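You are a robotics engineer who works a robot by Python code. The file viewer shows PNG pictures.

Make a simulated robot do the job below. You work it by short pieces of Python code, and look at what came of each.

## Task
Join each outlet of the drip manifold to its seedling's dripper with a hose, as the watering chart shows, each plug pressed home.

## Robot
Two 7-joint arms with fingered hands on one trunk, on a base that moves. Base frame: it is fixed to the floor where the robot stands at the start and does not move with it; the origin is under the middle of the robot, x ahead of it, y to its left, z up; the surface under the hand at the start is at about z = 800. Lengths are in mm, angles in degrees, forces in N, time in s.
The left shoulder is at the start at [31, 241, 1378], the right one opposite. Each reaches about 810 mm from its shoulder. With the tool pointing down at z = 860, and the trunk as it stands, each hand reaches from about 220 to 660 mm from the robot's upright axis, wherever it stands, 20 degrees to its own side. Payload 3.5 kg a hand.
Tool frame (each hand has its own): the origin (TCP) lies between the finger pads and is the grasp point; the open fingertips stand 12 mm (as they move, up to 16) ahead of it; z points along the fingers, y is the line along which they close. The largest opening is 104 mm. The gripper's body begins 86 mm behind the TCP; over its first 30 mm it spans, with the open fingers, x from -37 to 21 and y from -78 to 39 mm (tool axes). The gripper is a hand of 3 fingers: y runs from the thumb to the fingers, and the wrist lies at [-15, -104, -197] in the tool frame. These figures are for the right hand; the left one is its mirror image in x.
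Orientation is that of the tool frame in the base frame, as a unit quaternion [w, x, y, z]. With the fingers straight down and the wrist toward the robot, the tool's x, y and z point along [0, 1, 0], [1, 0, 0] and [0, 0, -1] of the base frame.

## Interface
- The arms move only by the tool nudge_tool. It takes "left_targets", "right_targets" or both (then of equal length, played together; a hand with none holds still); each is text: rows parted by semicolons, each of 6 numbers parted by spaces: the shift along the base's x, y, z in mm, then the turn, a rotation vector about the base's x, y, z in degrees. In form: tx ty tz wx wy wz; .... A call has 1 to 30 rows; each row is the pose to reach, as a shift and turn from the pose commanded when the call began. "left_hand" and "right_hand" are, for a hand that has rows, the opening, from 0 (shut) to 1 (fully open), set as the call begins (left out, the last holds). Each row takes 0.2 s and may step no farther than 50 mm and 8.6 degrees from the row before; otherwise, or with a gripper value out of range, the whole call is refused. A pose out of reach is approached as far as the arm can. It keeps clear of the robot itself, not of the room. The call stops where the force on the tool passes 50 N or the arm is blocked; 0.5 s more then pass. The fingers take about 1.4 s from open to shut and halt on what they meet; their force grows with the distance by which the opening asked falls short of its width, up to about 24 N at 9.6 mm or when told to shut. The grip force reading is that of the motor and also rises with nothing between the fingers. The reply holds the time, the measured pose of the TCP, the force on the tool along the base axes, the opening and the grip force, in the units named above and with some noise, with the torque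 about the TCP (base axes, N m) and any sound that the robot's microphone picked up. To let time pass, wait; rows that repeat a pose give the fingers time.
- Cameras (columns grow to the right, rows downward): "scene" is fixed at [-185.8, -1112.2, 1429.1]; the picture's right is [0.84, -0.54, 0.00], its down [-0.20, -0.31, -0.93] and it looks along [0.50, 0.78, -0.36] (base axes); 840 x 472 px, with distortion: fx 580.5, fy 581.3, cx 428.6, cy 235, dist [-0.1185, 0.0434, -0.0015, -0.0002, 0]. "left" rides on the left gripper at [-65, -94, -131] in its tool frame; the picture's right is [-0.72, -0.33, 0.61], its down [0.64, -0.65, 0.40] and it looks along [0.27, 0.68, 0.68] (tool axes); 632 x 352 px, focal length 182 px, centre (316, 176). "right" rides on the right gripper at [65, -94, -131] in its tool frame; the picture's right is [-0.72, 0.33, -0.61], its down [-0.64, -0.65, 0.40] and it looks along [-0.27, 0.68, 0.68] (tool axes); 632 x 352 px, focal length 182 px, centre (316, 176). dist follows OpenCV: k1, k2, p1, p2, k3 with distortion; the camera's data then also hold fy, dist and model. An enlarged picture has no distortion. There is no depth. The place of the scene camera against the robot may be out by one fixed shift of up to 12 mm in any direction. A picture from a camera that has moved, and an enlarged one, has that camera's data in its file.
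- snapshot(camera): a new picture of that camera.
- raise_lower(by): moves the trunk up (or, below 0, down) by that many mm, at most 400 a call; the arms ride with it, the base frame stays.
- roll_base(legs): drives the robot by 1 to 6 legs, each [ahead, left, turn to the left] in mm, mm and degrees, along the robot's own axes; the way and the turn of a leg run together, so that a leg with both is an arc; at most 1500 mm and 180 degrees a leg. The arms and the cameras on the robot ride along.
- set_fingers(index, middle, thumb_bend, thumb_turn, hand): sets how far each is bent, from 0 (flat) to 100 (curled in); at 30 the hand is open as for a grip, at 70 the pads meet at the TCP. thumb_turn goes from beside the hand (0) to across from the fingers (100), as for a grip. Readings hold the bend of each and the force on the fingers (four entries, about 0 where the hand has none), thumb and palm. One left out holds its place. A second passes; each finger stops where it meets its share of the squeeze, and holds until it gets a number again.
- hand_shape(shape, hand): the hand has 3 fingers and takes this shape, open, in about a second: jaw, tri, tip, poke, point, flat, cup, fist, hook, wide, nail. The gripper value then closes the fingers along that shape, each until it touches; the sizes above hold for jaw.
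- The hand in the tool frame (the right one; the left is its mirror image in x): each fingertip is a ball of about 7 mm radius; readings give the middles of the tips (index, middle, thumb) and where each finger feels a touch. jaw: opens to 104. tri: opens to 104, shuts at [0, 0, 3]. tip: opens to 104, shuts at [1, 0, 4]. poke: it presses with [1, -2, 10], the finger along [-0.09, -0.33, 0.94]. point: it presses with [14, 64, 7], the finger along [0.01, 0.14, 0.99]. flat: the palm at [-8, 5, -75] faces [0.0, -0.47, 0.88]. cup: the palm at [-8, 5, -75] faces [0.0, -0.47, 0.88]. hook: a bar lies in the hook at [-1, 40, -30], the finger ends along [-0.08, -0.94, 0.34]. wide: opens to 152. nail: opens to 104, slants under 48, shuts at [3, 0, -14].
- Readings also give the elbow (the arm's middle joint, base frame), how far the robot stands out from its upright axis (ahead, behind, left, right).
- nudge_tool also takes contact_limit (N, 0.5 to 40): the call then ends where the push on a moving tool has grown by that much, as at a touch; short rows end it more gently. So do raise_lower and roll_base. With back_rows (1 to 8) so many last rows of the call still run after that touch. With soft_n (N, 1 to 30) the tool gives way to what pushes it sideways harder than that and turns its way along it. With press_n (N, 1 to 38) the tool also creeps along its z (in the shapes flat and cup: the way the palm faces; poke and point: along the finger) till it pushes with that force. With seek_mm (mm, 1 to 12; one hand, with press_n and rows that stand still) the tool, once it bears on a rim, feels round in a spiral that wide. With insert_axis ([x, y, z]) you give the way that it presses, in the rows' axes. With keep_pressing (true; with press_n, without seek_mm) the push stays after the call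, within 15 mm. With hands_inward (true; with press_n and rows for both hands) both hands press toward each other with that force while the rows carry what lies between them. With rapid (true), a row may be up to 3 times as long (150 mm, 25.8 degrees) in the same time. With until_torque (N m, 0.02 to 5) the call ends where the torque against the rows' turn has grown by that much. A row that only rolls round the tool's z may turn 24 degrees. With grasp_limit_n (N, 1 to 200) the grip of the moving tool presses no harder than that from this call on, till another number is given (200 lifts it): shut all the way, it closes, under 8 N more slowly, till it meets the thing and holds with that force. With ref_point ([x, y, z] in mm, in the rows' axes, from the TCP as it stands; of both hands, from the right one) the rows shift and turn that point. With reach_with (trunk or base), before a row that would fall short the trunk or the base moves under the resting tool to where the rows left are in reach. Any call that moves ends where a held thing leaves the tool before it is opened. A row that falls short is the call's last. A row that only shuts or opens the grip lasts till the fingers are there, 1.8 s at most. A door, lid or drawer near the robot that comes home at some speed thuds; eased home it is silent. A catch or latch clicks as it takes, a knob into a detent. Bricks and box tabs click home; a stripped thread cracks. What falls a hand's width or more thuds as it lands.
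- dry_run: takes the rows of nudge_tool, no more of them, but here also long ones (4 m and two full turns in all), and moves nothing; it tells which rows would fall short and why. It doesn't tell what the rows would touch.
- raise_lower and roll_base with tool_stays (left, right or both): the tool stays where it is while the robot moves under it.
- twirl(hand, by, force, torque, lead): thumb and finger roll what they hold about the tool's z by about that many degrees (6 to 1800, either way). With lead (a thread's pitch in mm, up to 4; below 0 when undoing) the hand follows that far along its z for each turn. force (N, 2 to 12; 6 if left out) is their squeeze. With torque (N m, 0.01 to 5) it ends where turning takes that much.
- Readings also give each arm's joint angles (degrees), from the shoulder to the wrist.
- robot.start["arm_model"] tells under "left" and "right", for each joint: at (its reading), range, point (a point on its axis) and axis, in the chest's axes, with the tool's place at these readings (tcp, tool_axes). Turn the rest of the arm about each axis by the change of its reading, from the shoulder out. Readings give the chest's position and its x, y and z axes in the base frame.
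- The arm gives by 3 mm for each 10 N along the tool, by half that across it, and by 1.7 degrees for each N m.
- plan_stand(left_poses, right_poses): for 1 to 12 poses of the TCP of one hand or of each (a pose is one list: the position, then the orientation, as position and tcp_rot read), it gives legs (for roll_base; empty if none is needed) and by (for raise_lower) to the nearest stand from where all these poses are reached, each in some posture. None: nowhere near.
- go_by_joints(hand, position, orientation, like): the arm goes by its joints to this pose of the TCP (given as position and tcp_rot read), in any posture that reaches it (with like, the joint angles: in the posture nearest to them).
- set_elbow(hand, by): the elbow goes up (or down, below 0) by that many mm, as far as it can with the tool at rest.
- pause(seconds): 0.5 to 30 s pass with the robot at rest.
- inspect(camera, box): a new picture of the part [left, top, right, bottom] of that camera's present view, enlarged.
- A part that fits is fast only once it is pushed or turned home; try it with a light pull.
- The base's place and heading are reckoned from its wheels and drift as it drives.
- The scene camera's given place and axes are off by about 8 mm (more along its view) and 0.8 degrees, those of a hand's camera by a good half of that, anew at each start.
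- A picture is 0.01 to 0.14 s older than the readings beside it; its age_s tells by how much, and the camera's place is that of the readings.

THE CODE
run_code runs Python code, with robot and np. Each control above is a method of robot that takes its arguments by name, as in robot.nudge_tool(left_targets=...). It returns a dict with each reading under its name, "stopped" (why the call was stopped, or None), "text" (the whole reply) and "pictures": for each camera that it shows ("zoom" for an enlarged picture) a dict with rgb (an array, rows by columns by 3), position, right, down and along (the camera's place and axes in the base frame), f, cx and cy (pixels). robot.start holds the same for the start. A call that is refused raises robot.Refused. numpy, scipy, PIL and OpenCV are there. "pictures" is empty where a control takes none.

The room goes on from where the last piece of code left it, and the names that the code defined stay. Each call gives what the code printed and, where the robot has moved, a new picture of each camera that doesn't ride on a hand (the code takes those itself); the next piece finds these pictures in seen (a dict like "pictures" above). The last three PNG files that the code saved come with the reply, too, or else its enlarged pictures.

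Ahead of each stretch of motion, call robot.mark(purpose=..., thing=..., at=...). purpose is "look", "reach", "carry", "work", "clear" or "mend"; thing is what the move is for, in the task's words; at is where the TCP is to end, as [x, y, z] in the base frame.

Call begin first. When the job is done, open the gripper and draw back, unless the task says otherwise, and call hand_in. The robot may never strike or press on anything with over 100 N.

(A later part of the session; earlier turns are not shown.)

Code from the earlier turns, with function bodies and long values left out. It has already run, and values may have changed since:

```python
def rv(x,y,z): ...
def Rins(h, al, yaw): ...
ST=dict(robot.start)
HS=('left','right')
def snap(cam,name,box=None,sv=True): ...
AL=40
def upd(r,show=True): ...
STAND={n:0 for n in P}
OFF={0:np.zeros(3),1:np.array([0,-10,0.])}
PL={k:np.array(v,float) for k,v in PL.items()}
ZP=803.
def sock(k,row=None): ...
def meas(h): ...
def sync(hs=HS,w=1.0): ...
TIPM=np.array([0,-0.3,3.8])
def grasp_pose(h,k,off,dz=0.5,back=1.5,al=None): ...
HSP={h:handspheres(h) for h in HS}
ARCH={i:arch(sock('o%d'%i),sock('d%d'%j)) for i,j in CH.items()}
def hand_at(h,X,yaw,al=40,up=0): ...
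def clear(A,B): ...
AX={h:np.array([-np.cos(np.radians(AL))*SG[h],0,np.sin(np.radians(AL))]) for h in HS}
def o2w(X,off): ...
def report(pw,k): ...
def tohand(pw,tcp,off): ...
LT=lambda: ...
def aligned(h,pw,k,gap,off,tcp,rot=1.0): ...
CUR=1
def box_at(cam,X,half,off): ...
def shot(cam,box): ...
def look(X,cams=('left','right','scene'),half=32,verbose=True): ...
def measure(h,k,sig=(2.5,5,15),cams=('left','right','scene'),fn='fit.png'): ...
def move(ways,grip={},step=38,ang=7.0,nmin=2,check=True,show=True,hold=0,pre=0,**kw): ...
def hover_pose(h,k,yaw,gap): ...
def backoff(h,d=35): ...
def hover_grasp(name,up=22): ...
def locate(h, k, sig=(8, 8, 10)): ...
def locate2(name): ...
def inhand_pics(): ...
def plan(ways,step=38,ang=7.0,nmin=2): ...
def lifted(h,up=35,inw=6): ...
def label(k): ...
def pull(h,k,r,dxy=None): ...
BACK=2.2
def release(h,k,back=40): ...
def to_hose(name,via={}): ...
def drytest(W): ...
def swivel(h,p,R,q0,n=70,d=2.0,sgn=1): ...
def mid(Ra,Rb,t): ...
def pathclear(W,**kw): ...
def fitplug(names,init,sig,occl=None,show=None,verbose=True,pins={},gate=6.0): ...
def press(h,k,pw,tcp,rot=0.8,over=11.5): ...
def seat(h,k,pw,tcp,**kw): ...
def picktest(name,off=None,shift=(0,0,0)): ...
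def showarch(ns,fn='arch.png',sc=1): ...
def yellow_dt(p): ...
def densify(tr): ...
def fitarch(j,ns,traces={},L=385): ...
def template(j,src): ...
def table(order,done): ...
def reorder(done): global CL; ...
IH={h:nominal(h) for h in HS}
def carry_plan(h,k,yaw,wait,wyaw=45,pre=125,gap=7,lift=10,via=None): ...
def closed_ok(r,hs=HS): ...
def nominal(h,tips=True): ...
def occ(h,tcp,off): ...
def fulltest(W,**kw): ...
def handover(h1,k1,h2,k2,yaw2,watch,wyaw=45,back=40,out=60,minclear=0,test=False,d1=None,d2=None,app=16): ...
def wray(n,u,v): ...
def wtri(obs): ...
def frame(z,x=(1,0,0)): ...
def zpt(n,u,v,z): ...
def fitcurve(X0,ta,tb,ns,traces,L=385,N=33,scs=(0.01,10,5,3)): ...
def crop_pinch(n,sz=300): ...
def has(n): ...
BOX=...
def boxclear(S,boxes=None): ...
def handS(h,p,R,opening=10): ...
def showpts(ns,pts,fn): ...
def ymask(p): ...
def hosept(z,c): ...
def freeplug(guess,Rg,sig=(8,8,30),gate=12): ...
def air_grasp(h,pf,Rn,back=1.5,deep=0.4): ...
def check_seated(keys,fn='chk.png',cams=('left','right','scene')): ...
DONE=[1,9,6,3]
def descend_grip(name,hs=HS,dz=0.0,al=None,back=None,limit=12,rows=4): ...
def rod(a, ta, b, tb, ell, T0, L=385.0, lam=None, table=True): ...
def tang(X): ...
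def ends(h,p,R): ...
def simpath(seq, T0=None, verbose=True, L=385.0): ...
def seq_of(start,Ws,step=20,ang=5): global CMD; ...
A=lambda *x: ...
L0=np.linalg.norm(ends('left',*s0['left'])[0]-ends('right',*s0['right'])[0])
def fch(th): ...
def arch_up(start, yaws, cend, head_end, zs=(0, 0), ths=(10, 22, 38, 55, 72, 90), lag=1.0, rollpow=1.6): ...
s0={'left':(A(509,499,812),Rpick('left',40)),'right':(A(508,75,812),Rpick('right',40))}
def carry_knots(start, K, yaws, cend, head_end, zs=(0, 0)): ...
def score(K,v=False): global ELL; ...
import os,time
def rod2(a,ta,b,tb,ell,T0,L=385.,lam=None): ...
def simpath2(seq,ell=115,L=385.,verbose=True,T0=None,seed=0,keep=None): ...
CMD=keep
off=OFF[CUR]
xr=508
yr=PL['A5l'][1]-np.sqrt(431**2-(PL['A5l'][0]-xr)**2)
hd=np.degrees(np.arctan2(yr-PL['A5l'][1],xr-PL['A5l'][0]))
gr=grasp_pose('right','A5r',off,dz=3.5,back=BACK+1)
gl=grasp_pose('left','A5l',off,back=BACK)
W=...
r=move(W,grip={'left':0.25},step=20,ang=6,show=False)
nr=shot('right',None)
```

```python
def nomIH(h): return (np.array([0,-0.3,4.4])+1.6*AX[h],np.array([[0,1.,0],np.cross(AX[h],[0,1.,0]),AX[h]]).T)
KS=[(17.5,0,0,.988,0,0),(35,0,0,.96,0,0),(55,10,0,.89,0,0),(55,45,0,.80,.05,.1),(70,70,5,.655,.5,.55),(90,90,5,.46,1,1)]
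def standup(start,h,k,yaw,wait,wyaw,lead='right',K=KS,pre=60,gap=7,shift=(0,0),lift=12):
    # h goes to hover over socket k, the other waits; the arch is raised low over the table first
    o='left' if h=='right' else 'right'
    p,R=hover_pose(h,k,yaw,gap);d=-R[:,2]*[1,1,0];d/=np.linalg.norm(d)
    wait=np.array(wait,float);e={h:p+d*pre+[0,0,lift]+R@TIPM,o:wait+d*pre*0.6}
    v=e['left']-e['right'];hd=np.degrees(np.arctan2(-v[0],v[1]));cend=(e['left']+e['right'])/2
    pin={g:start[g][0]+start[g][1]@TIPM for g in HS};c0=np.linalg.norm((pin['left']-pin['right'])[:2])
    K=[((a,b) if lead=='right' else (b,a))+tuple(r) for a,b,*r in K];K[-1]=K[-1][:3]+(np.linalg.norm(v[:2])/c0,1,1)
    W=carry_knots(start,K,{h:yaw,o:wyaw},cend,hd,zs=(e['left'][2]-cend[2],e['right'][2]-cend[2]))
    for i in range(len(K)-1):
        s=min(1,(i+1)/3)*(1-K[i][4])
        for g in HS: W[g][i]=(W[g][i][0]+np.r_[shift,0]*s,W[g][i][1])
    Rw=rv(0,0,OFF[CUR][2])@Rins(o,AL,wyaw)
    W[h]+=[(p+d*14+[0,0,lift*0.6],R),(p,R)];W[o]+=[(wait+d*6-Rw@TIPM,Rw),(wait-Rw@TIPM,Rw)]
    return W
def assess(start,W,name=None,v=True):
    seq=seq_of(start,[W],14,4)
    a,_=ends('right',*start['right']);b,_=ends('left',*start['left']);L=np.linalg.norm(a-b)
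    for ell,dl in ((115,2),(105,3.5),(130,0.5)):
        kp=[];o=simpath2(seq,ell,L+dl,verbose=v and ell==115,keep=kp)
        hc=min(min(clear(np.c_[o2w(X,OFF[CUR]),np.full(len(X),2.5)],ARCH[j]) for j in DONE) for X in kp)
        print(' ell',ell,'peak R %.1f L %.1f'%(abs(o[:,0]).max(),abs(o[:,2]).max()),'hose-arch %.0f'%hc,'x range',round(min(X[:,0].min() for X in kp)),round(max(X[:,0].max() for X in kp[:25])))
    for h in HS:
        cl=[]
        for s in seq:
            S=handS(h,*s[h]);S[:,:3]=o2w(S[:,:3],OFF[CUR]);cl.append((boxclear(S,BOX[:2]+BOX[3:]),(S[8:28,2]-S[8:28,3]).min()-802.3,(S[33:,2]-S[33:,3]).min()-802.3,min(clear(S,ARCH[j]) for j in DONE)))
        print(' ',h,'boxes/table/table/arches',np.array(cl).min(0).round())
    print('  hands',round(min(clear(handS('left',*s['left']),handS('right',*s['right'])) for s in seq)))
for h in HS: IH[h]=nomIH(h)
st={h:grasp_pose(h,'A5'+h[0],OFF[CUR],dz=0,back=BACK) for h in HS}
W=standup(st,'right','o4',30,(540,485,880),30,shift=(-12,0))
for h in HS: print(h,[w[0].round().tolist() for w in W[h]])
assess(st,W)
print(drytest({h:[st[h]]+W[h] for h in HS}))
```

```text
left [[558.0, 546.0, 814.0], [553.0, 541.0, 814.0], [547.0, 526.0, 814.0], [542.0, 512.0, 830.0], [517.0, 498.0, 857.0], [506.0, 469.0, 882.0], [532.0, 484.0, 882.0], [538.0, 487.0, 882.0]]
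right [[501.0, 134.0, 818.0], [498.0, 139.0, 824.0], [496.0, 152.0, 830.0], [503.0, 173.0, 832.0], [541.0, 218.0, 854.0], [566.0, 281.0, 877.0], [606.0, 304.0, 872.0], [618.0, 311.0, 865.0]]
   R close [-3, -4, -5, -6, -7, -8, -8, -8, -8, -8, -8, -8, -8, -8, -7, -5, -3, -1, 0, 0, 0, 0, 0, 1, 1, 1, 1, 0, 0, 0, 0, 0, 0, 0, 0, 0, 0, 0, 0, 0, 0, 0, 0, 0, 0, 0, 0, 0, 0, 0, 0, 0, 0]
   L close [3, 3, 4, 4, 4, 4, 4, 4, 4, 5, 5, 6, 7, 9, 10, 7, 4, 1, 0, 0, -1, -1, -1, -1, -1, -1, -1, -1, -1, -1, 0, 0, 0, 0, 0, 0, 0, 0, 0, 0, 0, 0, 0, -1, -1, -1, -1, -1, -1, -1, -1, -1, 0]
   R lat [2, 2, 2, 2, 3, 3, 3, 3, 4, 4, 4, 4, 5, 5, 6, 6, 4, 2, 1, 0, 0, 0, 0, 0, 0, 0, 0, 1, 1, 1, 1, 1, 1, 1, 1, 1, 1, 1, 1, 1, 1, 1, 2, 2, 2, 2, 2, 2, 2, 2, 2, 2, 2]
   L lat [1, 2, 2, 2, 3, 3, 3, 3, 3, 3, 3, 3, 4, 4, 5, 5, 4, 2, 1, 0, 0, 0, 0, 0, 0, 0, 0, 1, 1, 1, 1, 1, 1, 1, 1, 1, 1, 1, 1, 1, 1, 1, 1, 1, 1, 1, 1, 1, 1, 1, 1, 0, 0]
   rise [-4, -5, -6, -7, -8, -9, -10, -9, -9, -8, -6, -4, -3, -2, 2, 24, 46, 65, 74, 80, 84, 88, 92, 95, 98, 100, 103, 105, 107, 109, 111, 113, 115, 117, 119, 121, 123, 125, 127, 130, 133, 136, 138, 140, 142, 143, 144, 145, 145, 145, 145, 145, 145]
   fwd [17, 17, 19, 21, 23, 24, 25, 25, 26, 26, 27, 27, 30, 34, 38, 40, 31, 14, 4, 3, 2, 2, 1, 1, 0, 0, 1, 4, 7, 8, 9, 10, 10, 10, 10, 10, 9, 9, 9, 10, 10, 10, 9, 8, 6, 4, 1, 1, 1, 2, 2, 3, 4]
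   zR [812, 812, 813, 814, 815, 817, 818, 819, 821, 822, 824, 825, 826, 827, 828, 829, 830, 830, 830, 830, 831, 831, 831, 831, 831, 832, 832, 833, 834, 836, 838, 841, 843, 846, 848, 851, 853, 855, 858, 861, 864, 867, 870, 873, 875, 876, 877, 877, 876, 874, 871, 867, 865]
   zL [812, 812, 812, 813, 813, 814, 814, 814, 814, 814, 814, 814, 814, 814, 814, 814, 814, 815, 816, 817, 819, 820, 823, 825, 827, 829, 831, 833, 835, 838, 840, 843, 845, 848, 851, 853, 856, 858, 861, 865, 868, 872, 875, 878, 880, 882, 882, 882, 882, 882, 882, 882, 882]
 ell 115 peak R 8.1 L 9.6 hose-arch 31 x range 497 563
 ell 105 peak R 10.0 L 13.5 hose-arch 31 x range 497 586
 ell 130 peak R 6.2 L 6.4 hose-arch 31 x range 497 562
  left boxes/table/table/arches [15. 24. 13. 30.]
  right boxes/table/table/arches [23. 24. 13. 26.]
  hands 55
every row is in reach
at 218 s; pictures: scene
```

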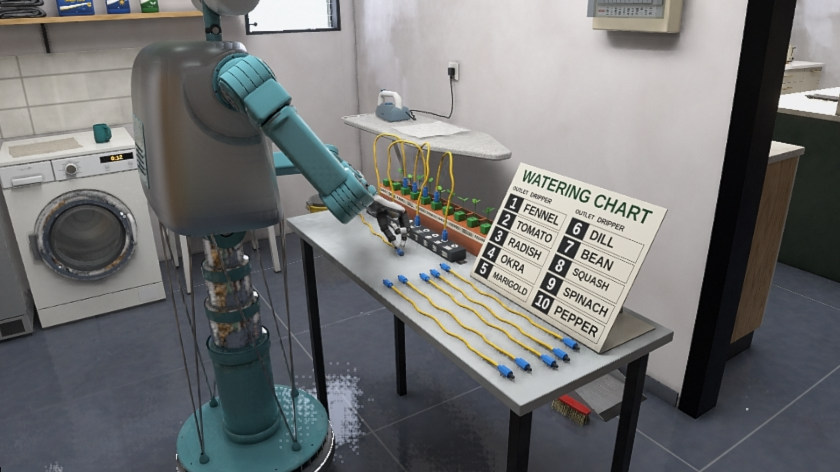

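```python
def evalK(x,v=False):
    K=[tuple(x[4*i:4*i+3])+(1-x[4*i+3]/1000,)+KS[i][4:] for i in range(4)]+KS[4:]
    W=carry_knots(s0,K,{'left':30,'right':30},(520,370,875),10);W={h:w[:5] for h,w in W.items()}
    seq=seq_of(s0,[W],14,5);pk=[]
    for ell,dl,sd in ((105,3.5,0),(110,0,1),(125,2,2)):
        o=simpath2(seq,ell,L0+dl,verbose=v and sd==0,seed=sd);m=abs(o[:,[0,2]])
        pk.append(((m**8).mean(0))**(1/8));
        if v: print(ell,m.max(0).round(1))
    pk=np.array(pk)
    return (pk.max(1)*[1,1,0.7]).sum()/2.7+0.15*pk.mean(),K
x0=np.array([v for k in KS[:4] for v in (k[0],k[1],k[2],(1-k[3])*1000)],float)
sg=np.array([4,3,2,4, 5,4,3,8, 6,6,4,14, 6,6,4,20.])
print(evalK(x0,True)[0])
mu=x0.copy();best=(evalK(x0)[0],x0);rng=np.random.RandomState(1);t0=time.time();sc_=1.0
def es(T):
    global mu,best,sc_
    t0=time.time()
    while time.time()-t0<T:
        Z=rng.randn(6,16);Z=np.vstack([Z,-Z]);Xs=mu+Z*sg*sc_;Xs[:,1::4]=np.maximum(Xs[:,1::4],0);f=np.array([evalK(x)[0] for x in Xs]);i=np.argsort(f)
        mu=np.array([.4,.3,.2,.1])@Xs[i[:4]];sc_*=0.96
        if f[i[0]]<best[0]: best=(f[i[0]],Xs[i[0]])
        print(round(f.min(),2),round(np.median(f),2),end=' | ')
es(100);print(mu.round().reshape(4,4),evalK(mu,True)[0])
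```

```text
R close [-4, -5, -6, -8, -9, -9, -10, -10, -10, -10, -10, -10, -10, -10, -10, -8, -5, -3, 0, 1, 1, 1, 0, 0, 0, -1, -1, -1, -1, -1, 0]
   L close [4, 4, 4, 5, 5, 5, 5, 5, 5, 6, 7, 9, 11, 12, 14, 13, 10, 7, 2, 0, -1, 0, 0, 0, 0, 1, 1, 0, 0, 0, 0]
   R lat [3, 3, 3, 3, 4, 4, 4, 5, 5, 5, 6, 7, 8, 9, 10, 10, 10, 9, 6, 1, 0, 1, 2, 2, 2, 2, 2, 2, 2, 2, 1]
   L lat [3, 3, 3, 3, 4, 4, 4, 4, 4, 4, 4, 5, 5, 5, 6, 8, 9, 9, 6, 1, 0, 1, 2, 2, 2, 2, 2, 2, 2, 2, 2]
   rise [-5, -5, -6, -8, -10, -11, -12, -12, -11, -10, -9, -8, -7, -6, -9, 6, 25, 50, 80, 99, 102, 104, 106, 108, 110, 113, 116, 120, 123, 125, 126]
   fwd [23, 23, 25, 27, 28, 29, 30, 32, 33, 35, 39, 43, 47, 48, 55, 64, 70, 67, 47, 9, 2, 4, 13, 18, 20, 20, 20, 19, 16, 14, 14]
   zR [812, 812, 813, 815, 817, 818, 820, 822, 824, 825, 827, 828, 829, 830, 830, 831, 831, 831, 831, 832, 832, 832, 834, 835, 838, 840, 844, 847, 851, 854, 855]
   zL [812, 812, 813, 813, 814, 814, 814, 814, 814, 814, 814, 814, 814, 815, 815, 817, 818, 821, 823, 826, 828, 831, 833, 836, 839, 842, 845, 848, 851, 854, 855]
105 [10.2 14.1]
110 [ 9.1 10.9]
125 [6.2 7.5]
8.917496158896183
8.94 9.76 | 8.65 9.67 | 8.97 9.53 | 8.51 9.56 | 8.32 9.24 | 8.31 8.91 | 8.18 9.15 |    R close [-4, -5, -6, -8, -9, -10, -10, -10, -9, -9, -9, -9, -9, -9, -9, -10, -10, -9, -7, -5, -3, -3, -2, -2, -2, -3, -3, -4, -4, -3, -3, -2, -2, -1, -1, -1, 0]
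   L close [4, 4, 4, 5, 5, 5, 5, 5, 6, 6, 6, 7, 7, 7, 8, 8, 10, 12, 11, 9, 6, 5, 4, 3, 3, 3, 3, 4, 4, 4, 3, 3, 2, 1, 1, 0, 0]
   R lat [3, 3, 3, 3, 3, 4, 5, 6, 7, 8, 8, 8, 9, 9, 9, 8, 9, 9, 9, 9, 6, -7, -5, -4, -3, -2, -2, -2, -2, -1, -1, -1, 0, 0, 1, 1, 1]
   L lat [3, 3, 3, 3, 3, 4, 4, 5, 6, 6, 6, 6, 6, 6, 6, 5, 5, 6, 7, 7, 6, -7, -5, -4, -3, -2, -2, -2, -2, -1, -1, 0, 0, 1, 1, 1, 1]
   rise [-5, -5, -7, -8, -10, -11, -12, -12, -11, -9, -7, -4, -2, 1, 4, 7, 5, 6, 17, 32, 57, 59, 73, 82, 85, 87, 89, 89, 92, 96, 100, 106, 111, 116, 121, 125, 126]
   fwd [23, 23, 24, 26, 28, 29, 35, 42, 46, 48, 50, 52, 52, 51, 50, 46, 48, 52, 56, 57, 48, -52, -40, -29, -24, -20, -18, -17, -11, -6, -1, 3, 7, 10, 12, 13, 13]
   zR [812, 812, 813, 815, 817, 818, 820, 822, 824, 825, 827, 828, 829, 830, 831, 831, 832, 832, 832, 832, 832, 832, 832, 832, 833, 833, 833, 833, 834, 835, 838, 840, 844, 847, 851, 854, 855]
   zL [812, 812, 813, 813, 814, 814, 814, 814, 814, 814, 814, 814, 814, 814, 814, 814, 814, 815, 816, 817, 818, 820, 822, 824, 826, 828, 830, 832, 834, 837, 839, 842, 845, 848, 851, 854, 855]
105 [10.  11.9]
110 [8.9 8.6]
125 [5.9 7.2]
[[ 17.   0.   1.  11.]
 [ 33.   2.  -1.  53.]
 [ 66.   0.  -0. 136.]
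 [ 61.  56.  -5. 182.]] 8.11110381341187
at 218 s; pictures: none, as the robot has not moved
```

```python
xb=np.array([17,0,0,11, 35,0,0,48, 64,0,0,132, 62,52,0,220.]);f,KB=evalK(xb,True);print(f,KB)
Hv=hover_grasp('A5',up=14)
robot.mark(purpose='reach',thing='both plugs of the hose for outlet 4',at=Hv['right'][0].round().tolist())
r=move({h:[Hv[h]] for h in HS},grip={'right':0.25},step=10,ang=4,show=False)
print([r[h+'_grip_width'] for h in HS],[r[h+'_position'] for h in HS])
locate2('A5')
```

```text
R close [-4, -5, -6, -8, -9, -9, -10, -10, -10, -10, -9, -9, -9, -9, -10, -10, -10, -10, -8, -6, -4, -2, 0, 0, 0, 0, -1, -1, -1, -1, -1, -1, -1, -1, -1, 0]
   L close [4, 4, 4, 5, 5, 5, 5, 5, 5, 5, 5, 6, 6, 7, 7, 8, 10, 12, 12, 10, 8, 5, 1, 0, 0, 0, 1, 1, 1, 1, 1, 1, 1, 1, 0, 0]
   R lat [3, 3, 3, 3, 4, 4, 4, 5, 6, 6, 7, 7, 8, 8, 8, 8, 9, 10, 10, 10, 9, 7, 3, 1, 0, 0, 0, 0, 1, 1, 1, 1, 1, 1, 1, 1]
   L lat [3, 3, 3, 3, 3, 4, 4, 4, 5, 5, 5, 5, 5, 5, 5, 5, 6, 6, 7, 8, 8, 7, 4, 1, 0, 0, 0, 0, 1, 1, 1, 1, 1, 2, 2, 2]
   rise [-5, -5, -6, -8, -10, -11, -12, -12, -11, -9, -7, -5, -2, 1, 3, 6, 3, 3, 13, 26, 44, 66, 90, 97, 100, 102, 104, 105, 107, 110, 113, 116, 119, 122, 125, 126]
   fwd [23, 23, 24, 26, 28, 29, 32, 36, 39, 41, 43, 45, 47, 48, 47, 46, 51, 56, 62, 66, 65, 56, 28, 7, 3, 2, 1, 3, 8, 11, 13, 14, 15, 15, 14, 14]
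   zR [812, 812, 813, 815, 817, 818, 820, 822, 824, 825, 826, 828, 829, 830, 831, 831, 832, 832, 832, 832, 832, 832, 832, 833, 833, 833, 833, 834, 835, 837, 840, 843, 847, 851, 854, 855]
   zL [812, 812, 813, 813, 814, 814, 814, 814, 814, 814, 814, 814, 814, 814, 814, 814, 814, 815, 816, 817, 818, 820, 822, 824, 826, 828, 831, 833, 835, 838, 841, 844, 848, 851, 854, 855]
105 [10.  12.3]
110 [9.1 8.2]
125 [6.2 6.7]
8.257330934488834 [(np.float64(17.0), np.float64(0.0), np.float64(0.0), np.float64(0.989), 0, 0), (np.float64(35.0), np.float64(0.0), np.float64(0.0), np.float64(0.952), 0, 0), (np.float64(64.0), np.float64(0.0), np.float64(0.0), np.float64(0.868), 0, 0), (np.float64(62.0), np.float64(52.0), np.float64(0.0), np.float64(0.78), 0.05, 0.1), (70, 70, 5, 0.655, 0.5, 0.55), (90, 90, 5, 0.46, 1, 1)]
[26.2, 27.5] [[564.5, 548.2, 824.7], [507.0, 132.1, 827.5]]
 locate A5l [561.8 556.   87.4] d [-2.  -3.3 -0.8] cost 5.6
 locate A5r [507.4 132.1 -98.7] d [ 0.  -1.4 -0.1] cost 2.9
left meas-cmd [ 0.8 -0.6 -2.2] [ 1.8 -0.7 -1.4]
right meas-cmd [ 0.9 -2.1 -0.1] [ 1.8 -0.5  1.4]
at 219 s; pictures: scene, loc.png
```

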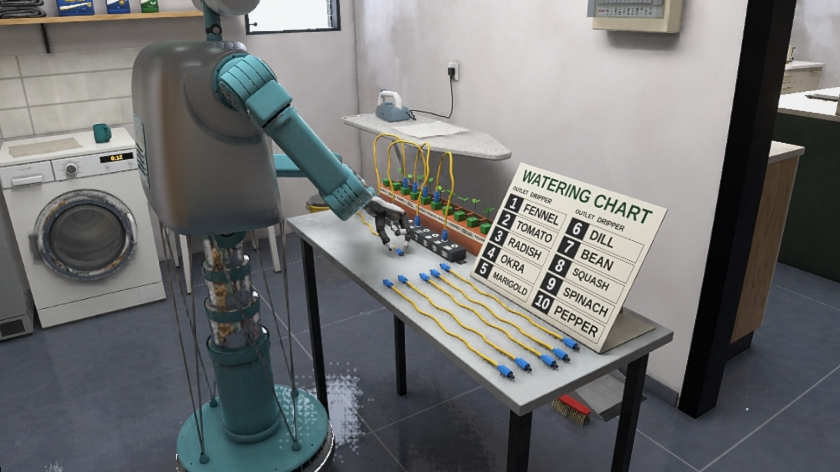

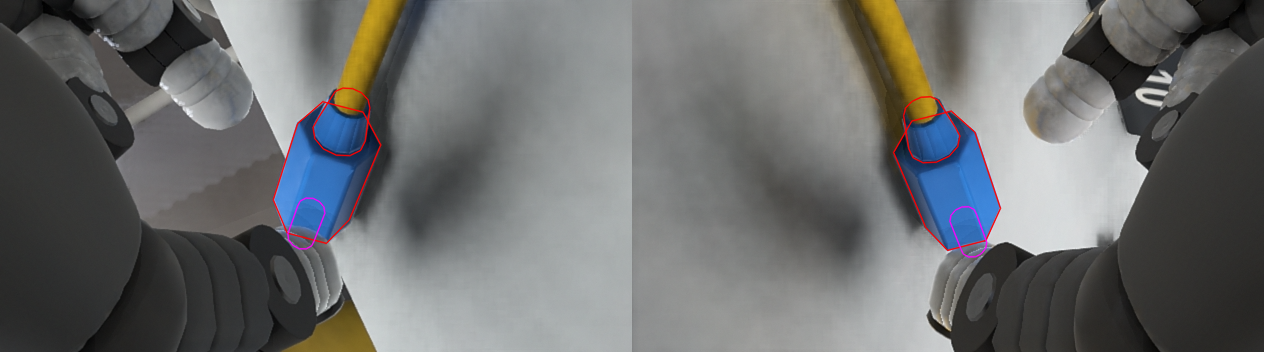

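```python
PL['A5l']=np.array([562.6,557.2,87.7]);PL['A5r']=np.array([507.4,132.6,-98.7])
ok=descend_grip('A5',dz=-0.8,limit=200,rows=5);print(ok,[ST[h+'_touch'] for h in HS],[ST[h+'_wrist_force'] for h in HS])
inhand_pics()
```

```text
down [('left', [560.9, 546.5, 811.8], [0.3, -0.3, 0.6], 0.1, 0.0), ('right', [502.9, 130.4, 810.9], [0.1, -0.5, 1.9], 1.2, 1.3)]
 grip [('left', 10.4, 21.0, 21.3, [-1.1, 9.4, 3.8], [0.0, -12.4, 2.1]), ('right', 7.9, 25.1, 21.9, [1.0, 12.8, 3.6], [0.1, -10.5, 1.6])]
True [[[-1.7, 6.0, 3.7], None, [-1.0, -9.0, 2.6]], [[1.1, 8.9, 6.7], None, [-0.1, -8.3, 2.7]]] [[-0.2, 0.4, 0.3], [1.3, 0.2, 4.9]]
at 222 s; pictures: scene, ih.png
```

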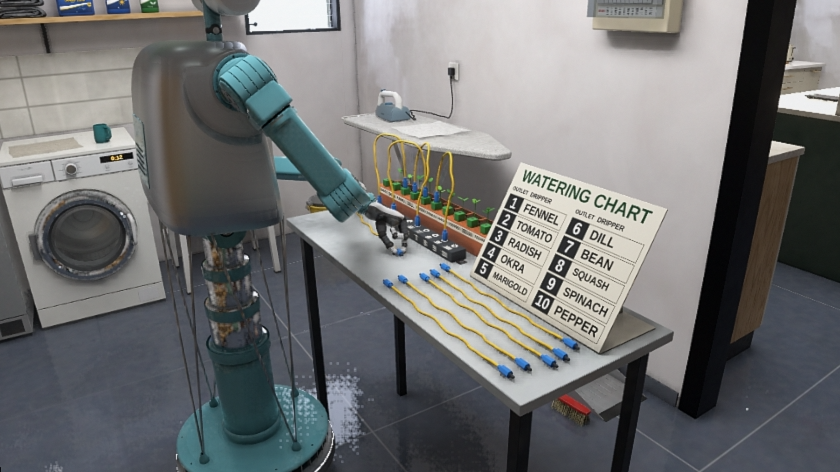

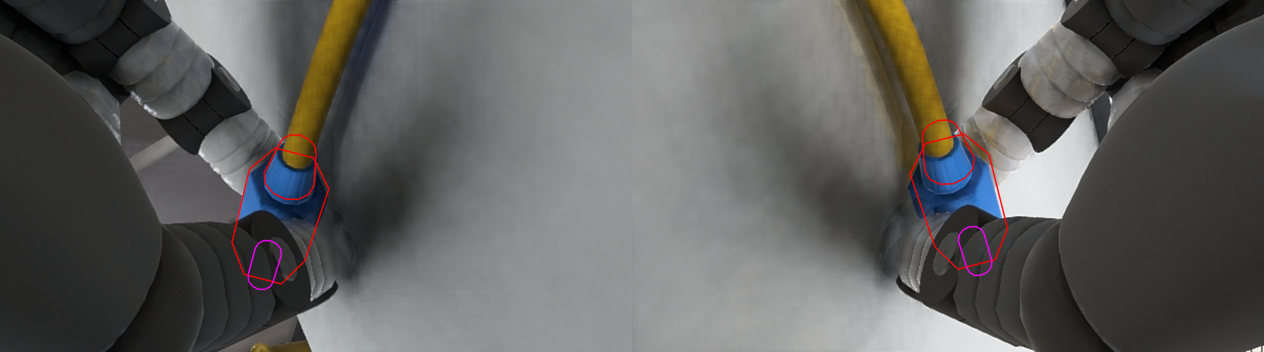

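```python
robot.mark(purpose='reach',thing='left plug of the hose for outlet 4',at=(CMD['left'][0]-[0,0,2]).round().tolist())
p,R=CMD['left']
r=move({'left':[(p-[0,0,1.8],R)]},grip={'left':0.19},pre=1,hold=1,show=False);print(r['left_position'],r['left_wrist_force'],r['left_finger forces'],r['left_grip_width'],r.get('left_touch'),r['left_fingertips'])
```

```text
[562.1, 546.2, 811.2] [-0.4, -0.4, 0.0] [0.1, 0.1, 0.0, 0.0, 0.0, 0.0] 21.2 None [[0.1, 16.2, 4.3], [8.6, -4.0, -48.5], [0.0, -18.4, 2.4]]
at 224 s; pictures: scene
```

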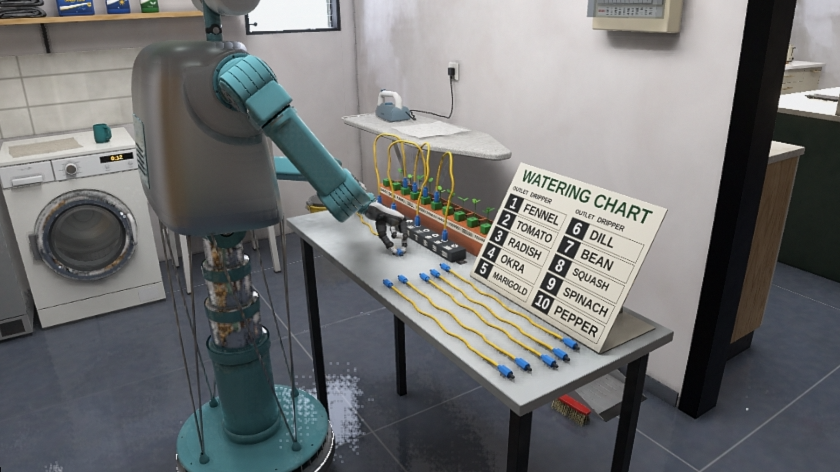

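```python
def tforce(r,h): return r[h+'_finger forces'][0]+r[h+'_finger forces'][4]
p,R=CMD['left'];print(p,meas('left')[0])
r=move({'left':[(p-[0,0,2.0],R)]},hold=1,show=False);print(r['left_position'],meas('left')[0],r['left_wrist_force'],r['left_finger forces'],r['left_grip_width'],r.get('left_touch'),r['left_fingertips'])
inhand_pics()
```

```text
[560.57702265 547.2176494  810.27035893] [561.69454004 546.45833324 811.32140982]
[561.3, 546.0, 810.7] [560.3006231  546.31052227 810.71139564] [0.8, -0.6, 4.0] [0.9, 0.0, 0.0, 0.0, 3.5, 0.0] 19.3 [[-2.4, 18.9, 12.2], None, [-2.9, -20.6, 12.3]] [[0.1, 16.2, 4.3], [8.6, -4.0, -48.5], [1.2, -17.2, 2.8]]
at 225 s; pictures: scene, ih.png
```

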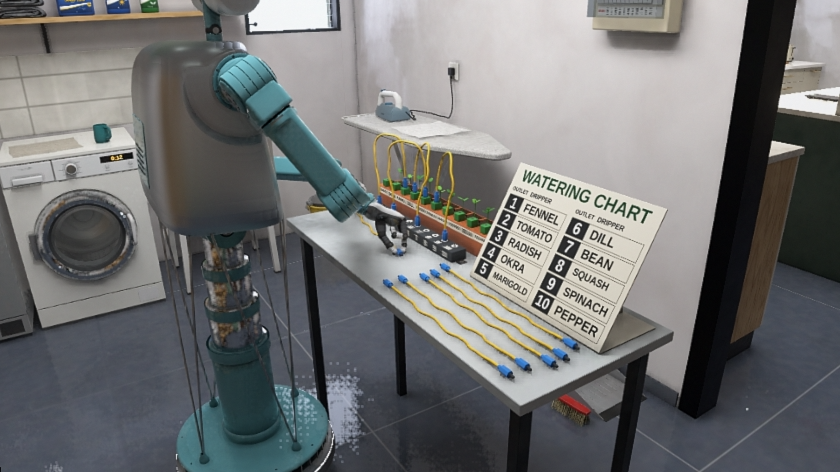

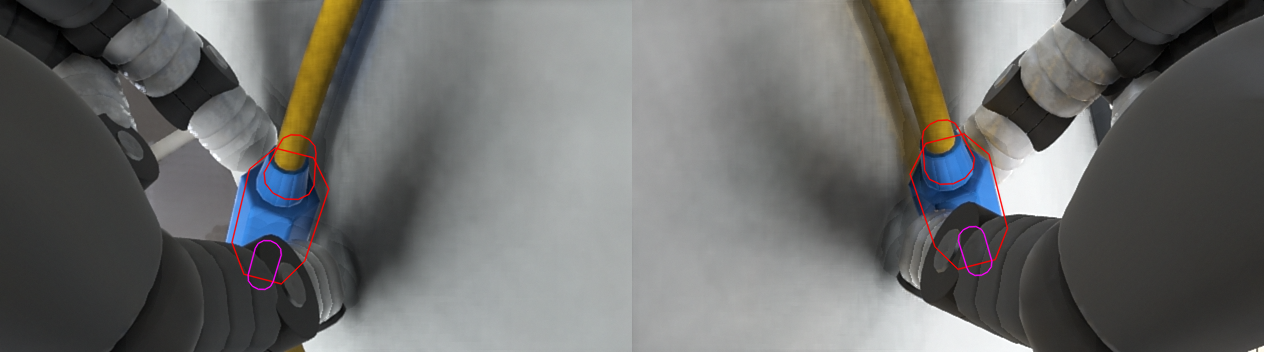

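```python
r=upd(robot.nudge_tool(left_targets='; '.join(['0 0 0 0 0 0']*4),left_hand=0,grasp_limit_n=200),False);print(closed_ok(r),[ST[h+'_touch'] for h in HS],[ST[h+'_wrist_force'] for h in HS])
for h in HS: IH[h]=nominal(h)
def tablestart():
    st={}
    for h in HS:
        p=0.5*(meas(h)[0]+np.array(ST[h+'_position']));p=0.5*(p+CMD[h][0]);p[2]=811.6;st[h]=(p,CMD[h][1])
    return st
st=tablestart()
W=standup(st,'right','o4',30,(535,482,880),30,K=KB,shift=(-12,0))
assess(st,W,v=False)
WA={h:W[h][:4] for h in HS};print(fulltest(WA,step=14,ang=6.5))
inhand_pics()
```

```text
grip [('left', 10.4, 25.6, 21.9, [-0.1, 12.4, 4.6], [0.9, -11.1, 1.4]), ('right', 7.8, 27.0, 23.9, [0.8, 12.3, 5.3], [0.1, -10.5, 1.6])]
True [[[-0.9, 10.5, 4.8], None, [-0.2, -6.0, 2.1]], [[0.0, 10.0, 6.2], None, [0.7, -5.9, 4.1]]] [[0.1, 0.0, 4.2], [0.5, 0.5, 6.0]]
 ell 115 peak R 8.0 L 7.6 hose-arch 33 x range 497 560
 ell 105 peak R 9.9 L 11.6 hose-arch 33 x range 497 580
 ell 130 peak R 6.2 L 6.0 hose-arch 33 x range 497 560
  left boxes/table/table/arches [ 9. 24. 13. 31.]
  right boxes/table/table/arches [23. 24. 13. 25.]
  hands 54
every row is in reach
at 227 s; pictures: scene, ih.png
```

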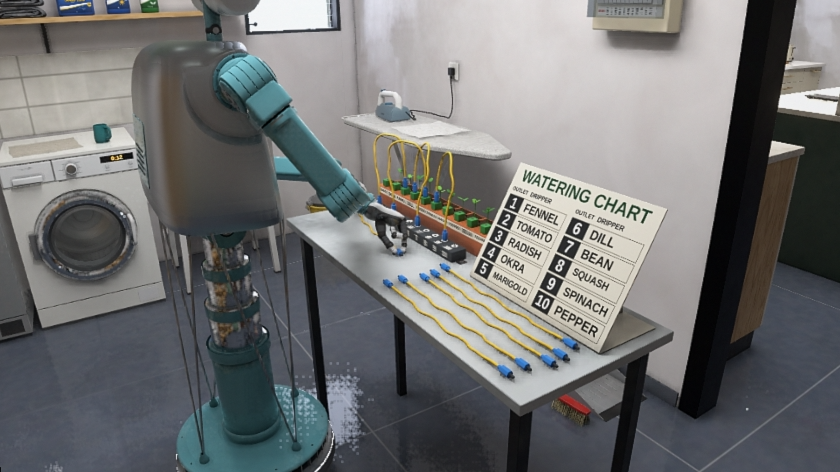

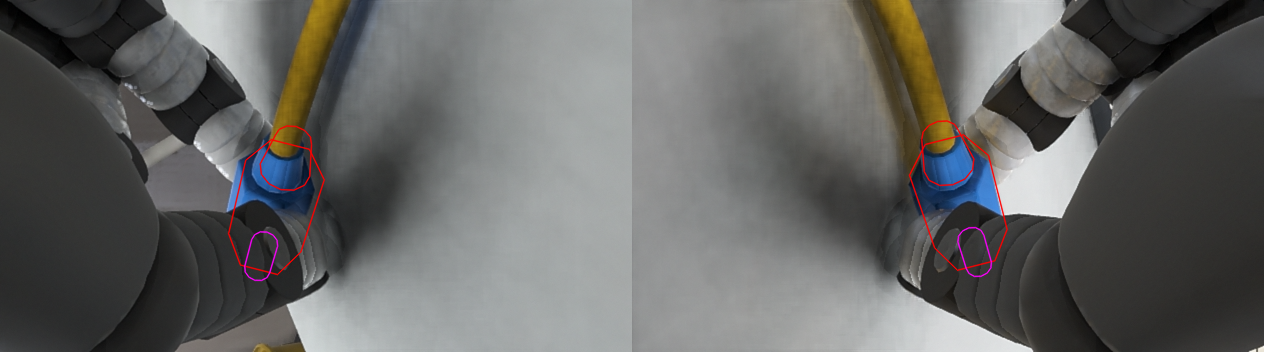

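```python
def gstat(r): print(' ',[(h[0],r[h+'_position'],r[h+'_finger forces'][0],r[h+'_finger forces'][4],r.get(h+'_touch'),r[h+'_wrist_force']) for h in HS])
robot.mark(purpose='carry',thing='hose to outlet 4',at=W['right'][-1][0].round().tolist())
WA={h:[(st[h][0]+[0,0,1.5],st[h][1])]+W[h][:4] for h in HS}
r=move(WA,step=14,ang=6.5,show=False);gstat(r)
inhand_pics();_=snap('scene','z',[270,110,500,280])
```

```text
[('l', [541.6, 505.3, 833.8], 10.2, 10.1, [[-0.7, 9.2, 3.9], None, [-0.5, -6.5, 4.0]], [0.6, 0.3, -0.4]), ('r', [503.8, 175.2, 832.8], 10.4, 10.5, [[1.2, 7.4, 5.9], None, [1.1, -7.2, 4.5]], [-0.1, 0.1, -0.2])]
at 231 s; pictures: scene, ih.png, z.png
```

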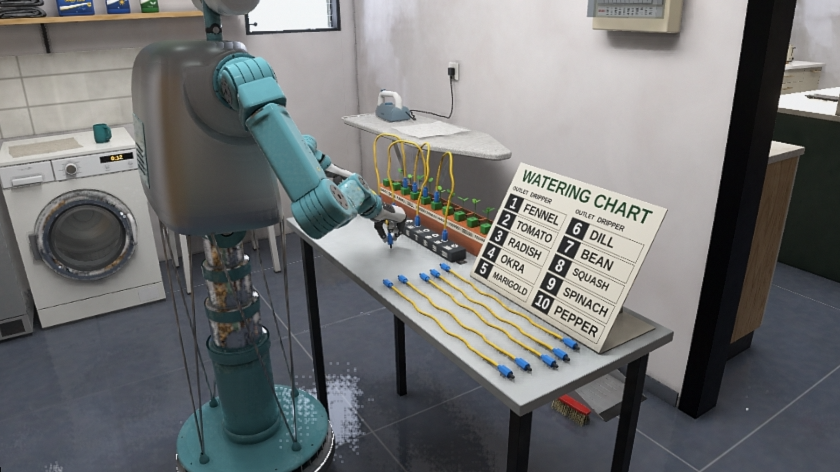

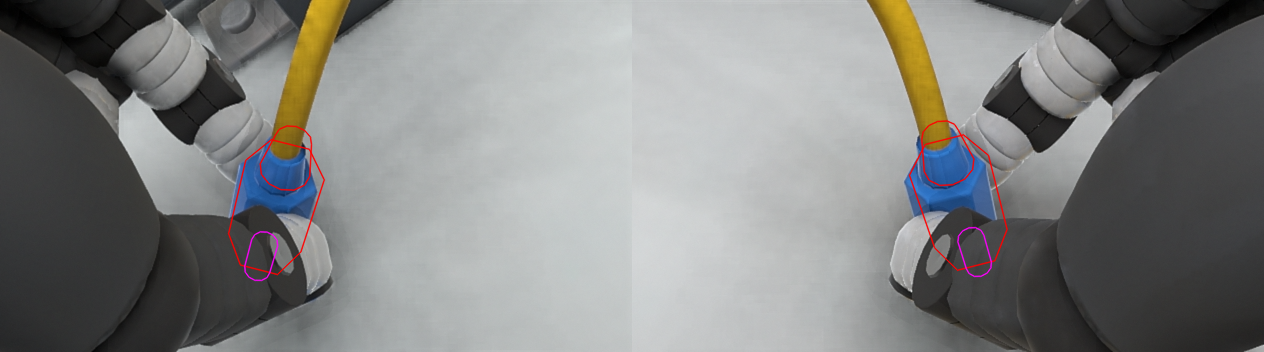

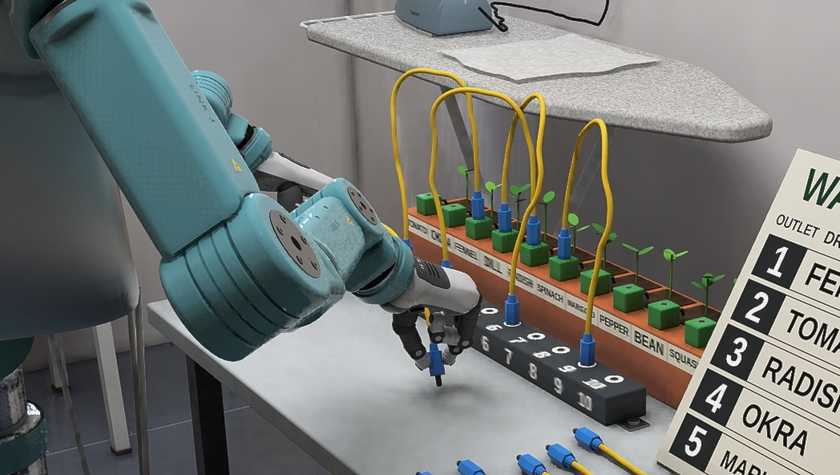

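```python
WB={h:W[h][4:] for h in HS};print(fulltest(WB,step=24,ang=6.5))
r=move(WB,step=24,ang=6.5,show=False);gstat(r);print(r['left_joint angles'],r['right_joint angles'])
sync(w=0.5)
pw,tcp,ns=measure('right','o4')
_=snap('left','l');_=snap('right','r')
```

```text
every row is in reach
  [('l', [534.7, 481.2, 883.7], 9.9, 9.6, [[-1.0, 8.9, 4.6], None, [0.5, -6.8, 3.9]], [0.1, 0.1, -0.2]), ('r', [617.6, 311.4, 863.4], 10.7, 10.9, [[1.9, 8.1, 4.8], None, [0.7, -7.2, 3.1]], [-0.5, -1.0, -0.8])]
[-8.6, 9.8, -28.0, 115.7, -41.7, -58.5, 116.5] [18.3, -1.1, -47.7, 83.3, -45.2, -68.4, 135.2]
 reg left [0.0, -0.1, -0.2, 0.0, 0.0, 0.0] 6 0.07
 reg right [-0.7, -0.0, -0.3, -0.0, -0.2, 0.1] 4 0.14
 reg scene [-0.2, -0.3, 0.9, -0.0, 0.0, 0.0] 7 0.25
 fit d [ 0.7  3.2  0.   0.1 -4.1 -1.6] sd [0.2 0.1 0.1 0.6 0.9 2.3] cost 14.6 [('l713', 90), ('r719', 90), ('s725', 27)]
 tip-socket [0.4  2.48 6.09] axis tilt [-1.9  3.8]
 in hand [ 0.2 -1.5  7.1] [-0.763 -0.072  0.642] tcp [617.7 310.1 863.9] cmd [617.5 311.2 864.4]
at 235 s; pictures: scene, fit.png, l.png, r.png
```

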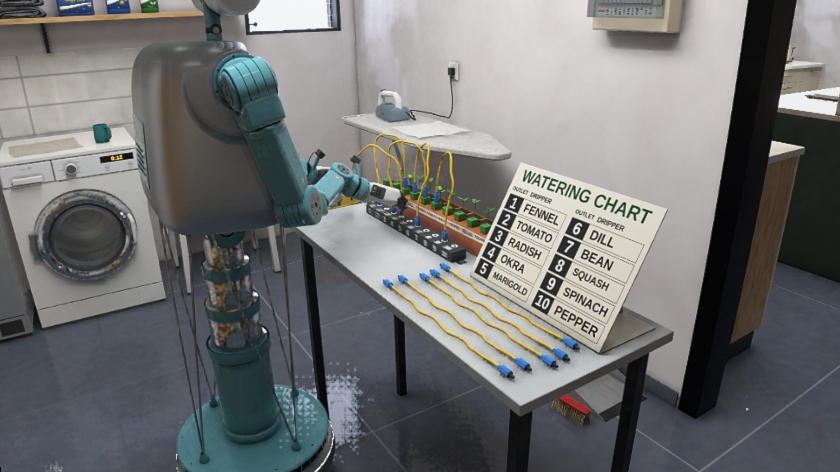

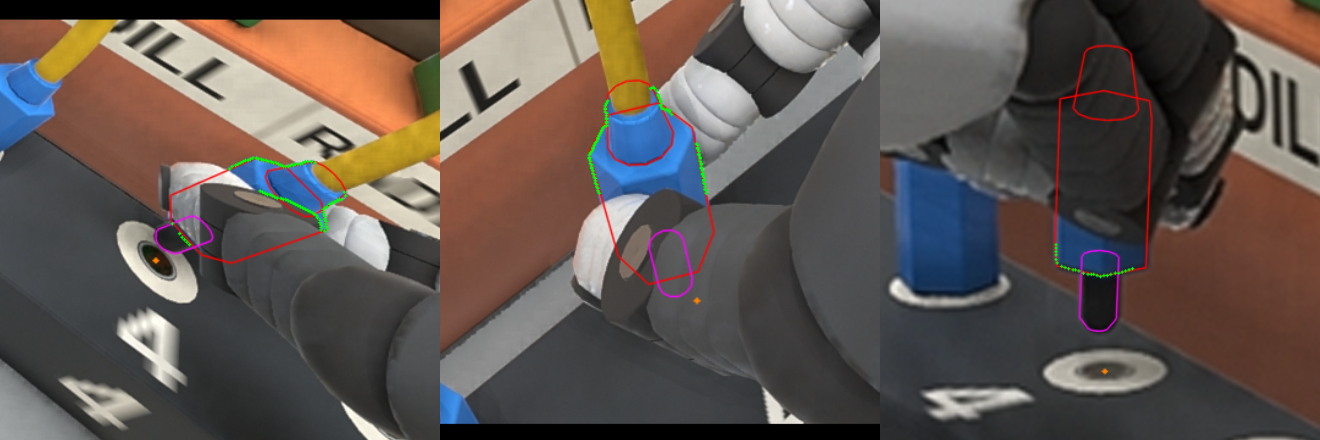

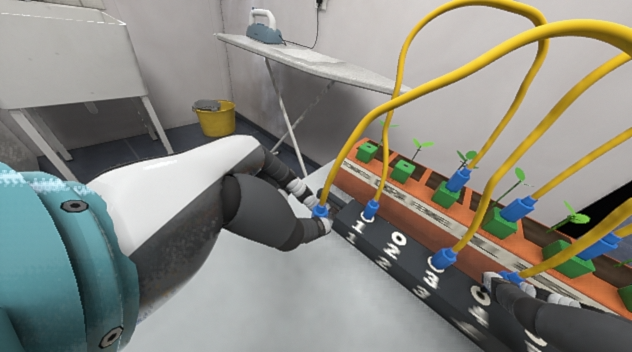

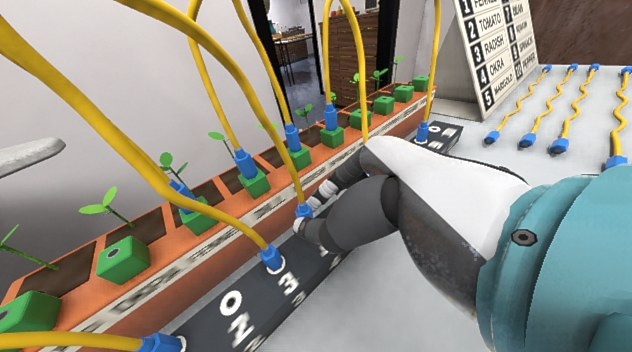

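```python
good,pw,tcp,r=seat('right','o4',pw,tcp);gstat(r)
```

```text
! heard: snap
 press right o4 snap True F [-2.3, -1.4, 15.3] z 844.5 cmd 836.0 None
 pull F [-0.2, 2.2, -3.3] z 847.0 []
 reg left [0.1, -0.1, -0.3, 0.0, 0.1, 0.0] 6 0.09
 reg right [0.0, -0.9, 0.7, 0.2, -0.0, 0.1] 4 0.12
 reg scene [0.1, -0.4, 0.6, -0.0, -0.0, 0.0] 6 0.18
 fit d [ 0.5 -1.4  0.9  0.7  0.3 -0. ] sd [0.1 0.1 0.1 0.6 0.8 2.2] cost 17.2 [('l726', 90), ('r732', 90), ('s738', 31)]
 tip-socket [ -0.08   0.03 -10.26] axis tilt [-0.1  0.8]
 in hand [0.6 0.  6.4] [-0.755 -0.067  0.652] tcp [615.9 310.5 846.8] cmd [615.9 310.4 847.7]
 SEATED
  [('l', [535.1, 482.5, 883.1], 10.0, 9.5, [[-0.5, 9.0, 4.0], None, [0.4, -7.0, 4.3]], [-0.6, -0.6, 0.3]), ('r', [617.4, 310.0, 847.0], 21.4, 23.4, [[2.1, 7.6, 5.5], None, [0.6, -6.8, 2.9]], [-0.2, 2.2, -3.3])]
at 239 s; pictures: scene, fit.png
```

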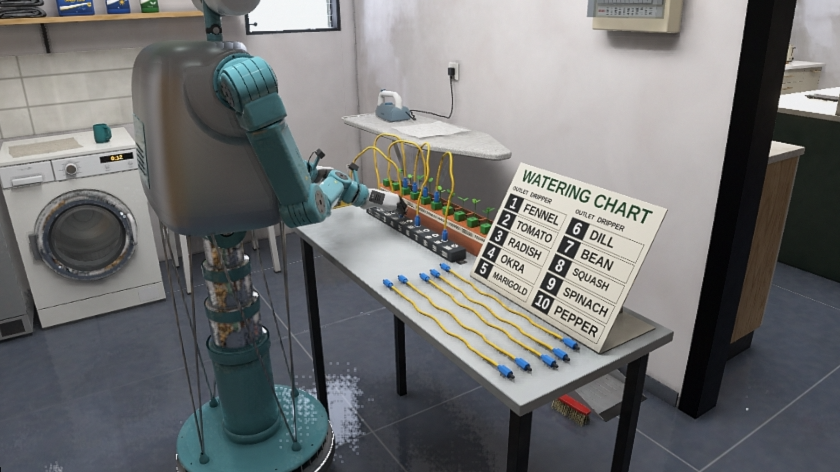

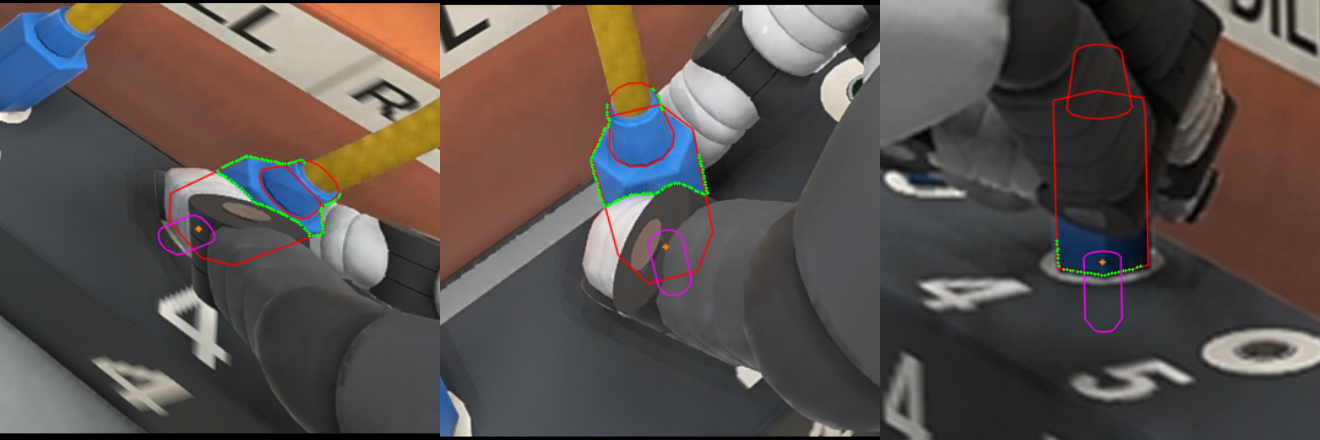

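```python
ns=[shot(c,None) for c in ('left','right')]
showarch(ns)
for al in (40,):
  for y in (-20,-10,-5,0,5,10,20):
    o=[]
    for j in (1,3,6):
        o.append([round(clear(hand_at('left',sock('d2'),y,up=u),ARCH[j])) for u in (2,20)])
    S=hand_at('left',sock('d2'),y,up=10);D=np.linalg.norm(S[:,None,:3]-ARCH[1][None,:,:3],axis=2)-S[:,None,3]-ARCH[1][None,:,3];i,j=np.unravel_index(D.argmin(),D.shape)
    D3=np.linalg.norm(S[:,None,:3]-ARCH[3][None,:,:3],axis=2)-S[:,None,3]-ARCH[3][None,:,3];i3,j3=np.unravel_index(D3.argmin(),D3.shape)
    print(y,o,HSP['left'][i].round(),S[i,:3].round(),ARCH[1][j,:3].round(),'|',HSP['left'][i3].round(),S[i3,:3].round(),ARCH[3][j3,:3].round())
print(ARCH[1][:60:5,:3].round().tolist());print(ARCH[3][:60:5,:3].round().tolist())
```

```text
-20 [[-4, 1], [-16, -12], [22, 31]] [ 14.  30. -39.  10.] [634. 468. 933.] [629. 477. 933.] | [ -65.  -94. -131.   20.] [ 658.  344. 1053.] [ 657.  344. 1052.]
-10 [[-9, -5], [-9, -7], [38, 46]] [ 14.  30. -46.  10.] [632. 475. 937.] [629. 479. 939.] | [ -65.  -94. -131.   20.] [ 640.  350. 1053.] [ 650.  356. 1052.]
-5 [[-10, -8], [-5, -2], [47, 55]] [ 14.  30. -53.  10.] [629. 479. 942.] [629. 479. 939.] | [ -65.  -94. -131.   20.] [ 631.  355. 1053.] [ 646.  361. 1050.]
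0 [[-6, -12], [-1, 3], [57, 63]] [ 14.  30. -53.  10.] [631. 484. 942.] [630. 482. 945.] | [ -65.  -94. -131.   20.] [ 623.  360. 1053.] [ 643.  367. 1049.]
5 [[-8, -8], [3, 8], [66, 72]] [-13.  28. -73.  10.] [636. 486. 975.] [633. 492. 977.] | [ -65.  -94. -131.   20.] [ 615.  365. 1053.] [ 640.  372. 1046.]
10 [[-11, -9], [7, 14], [75, 81]] [-10.  22. -88.  18.] [625. 486. 983.] [633. 493. 983.] | [ -65.  -94. -131.   20.] [ 607.  372. 1053.] [ 637.  377. 1042.]
20 [[-15, -16], [17, 25], [86, 90]] [-10.  22. -88.  18.] [632. 496. 983.] [633. 493. 983.] | [ -65.  -94. -131.   20.] [ 594.  386. 1053.] [ 632.  384. 1033.]
[[623.0, 457.0, 863.0], [625.0, 463.0, 895.0], [628.0, 474.0, 927.0], [631.0, 486.0, 957.0], [634.0, 494.0, 990.0], [636.0, 492.0, 1022.0], [645.0, 475.0, 1048.0], [662.0, 448.0, 1055.0], [680.0, 423.0, 1044.0], [687.0, 408.0, 1017.0], [686.0, 401.0, 984.0], [684.0, 397.0, 952.0]]
[[623.0, 365.0, 863.0], [622.0, 370.0, 896.0], [621.0, 379.0, 928.0], [623.0, 387.0, 961.0], [626.0, 390.0, 994.0], [630.0, 387.0, 1027.0], [643.0, 367.0, 1049.0], [660.0, 339.0, 1052.0], [677.0, 312.0, 1043.0], [686.0, 293.0, 1017.0], [688.0, 284.0, 985.0], [686.0, 280.0, 952.0]]
at 239 s; pictures: arch.png
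```

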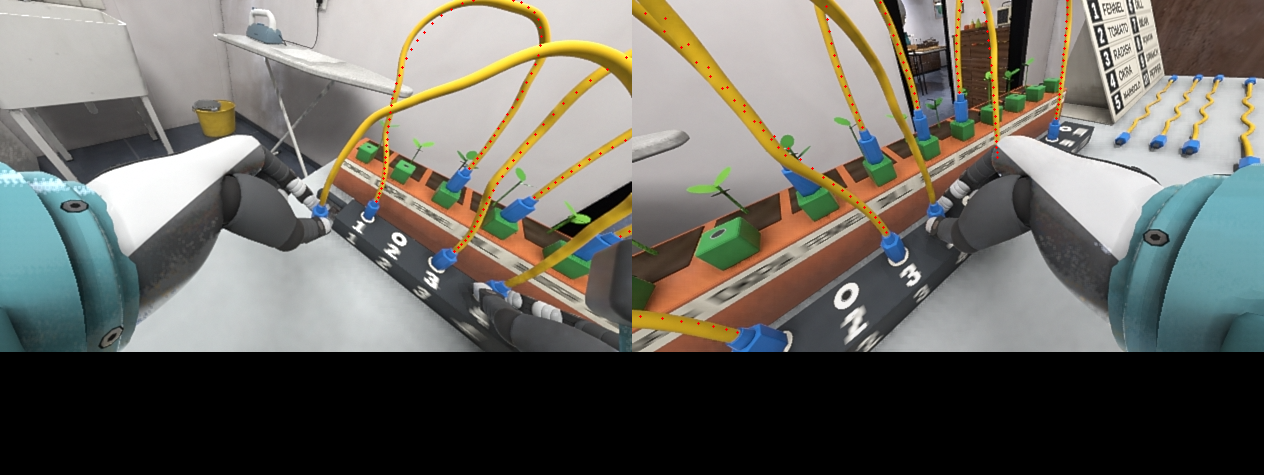

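```python
off=OFF[CUR];IH['left']=nominal('left');IH['left']=(IH['left'][0]+[0,0,0.8],IH['left'][1])
def handw(h,p,R,op=10):
    S=handS(h,p,R,op);S[:,:3]=o2w(S[:,:3],OFF[CUR]);return S
for yaw in (5,10,15):
    p,R=hover_pose('left','d2',yaw,7)
    for dx in (-100,-70,-50,-35,-20,-10,0):
        res=[(min(clear(handw('left',p+[dx,dy,6],R),ARCH[1]),clear(handw('left',p+[dx,dy,6],R),ARCH[3])),dy) for dy in range(-36,12,2)]
        b=max(res);print(yaw,dx,'best dy',b[1],'clr %.0f'%b[0],end='; ')
    print()
```

```text
5 -100 best dy -22 clr 43; 5 -70 best dy -22 clr 23; 5 -50 best dy -18 clr 16; 5 -35 best dy -20 clr 7; 5 -20 best dy -18 clr -1; 5 -10 best dy -18 clr 0; 5 0 best dy -18 clr 2; 
10 -100 best dy -24 clr 43; 10 -70 best dy -24 clr 25; 10 -50 best dy -22 clr 16; 10 -35 best dy -26 clr 7; 10 -20 best dy -22 clr 0; 10 -10 best dy -22 clr 0; 10 0 best dy -22 clr 2; 
15 -100 best dy -26 clr 43; 15 -70 best dy -26 clr 25; 15 -50 best dy -26 clr 15; 15 -35 best dy -30 clr 7; 15 -20 best dy -26 clr 2; 15 -10 best dy -26 clr 0; 15 0 best dy -26 clr 2;
at 239 s; pictures: none, as the robot has not moved
```

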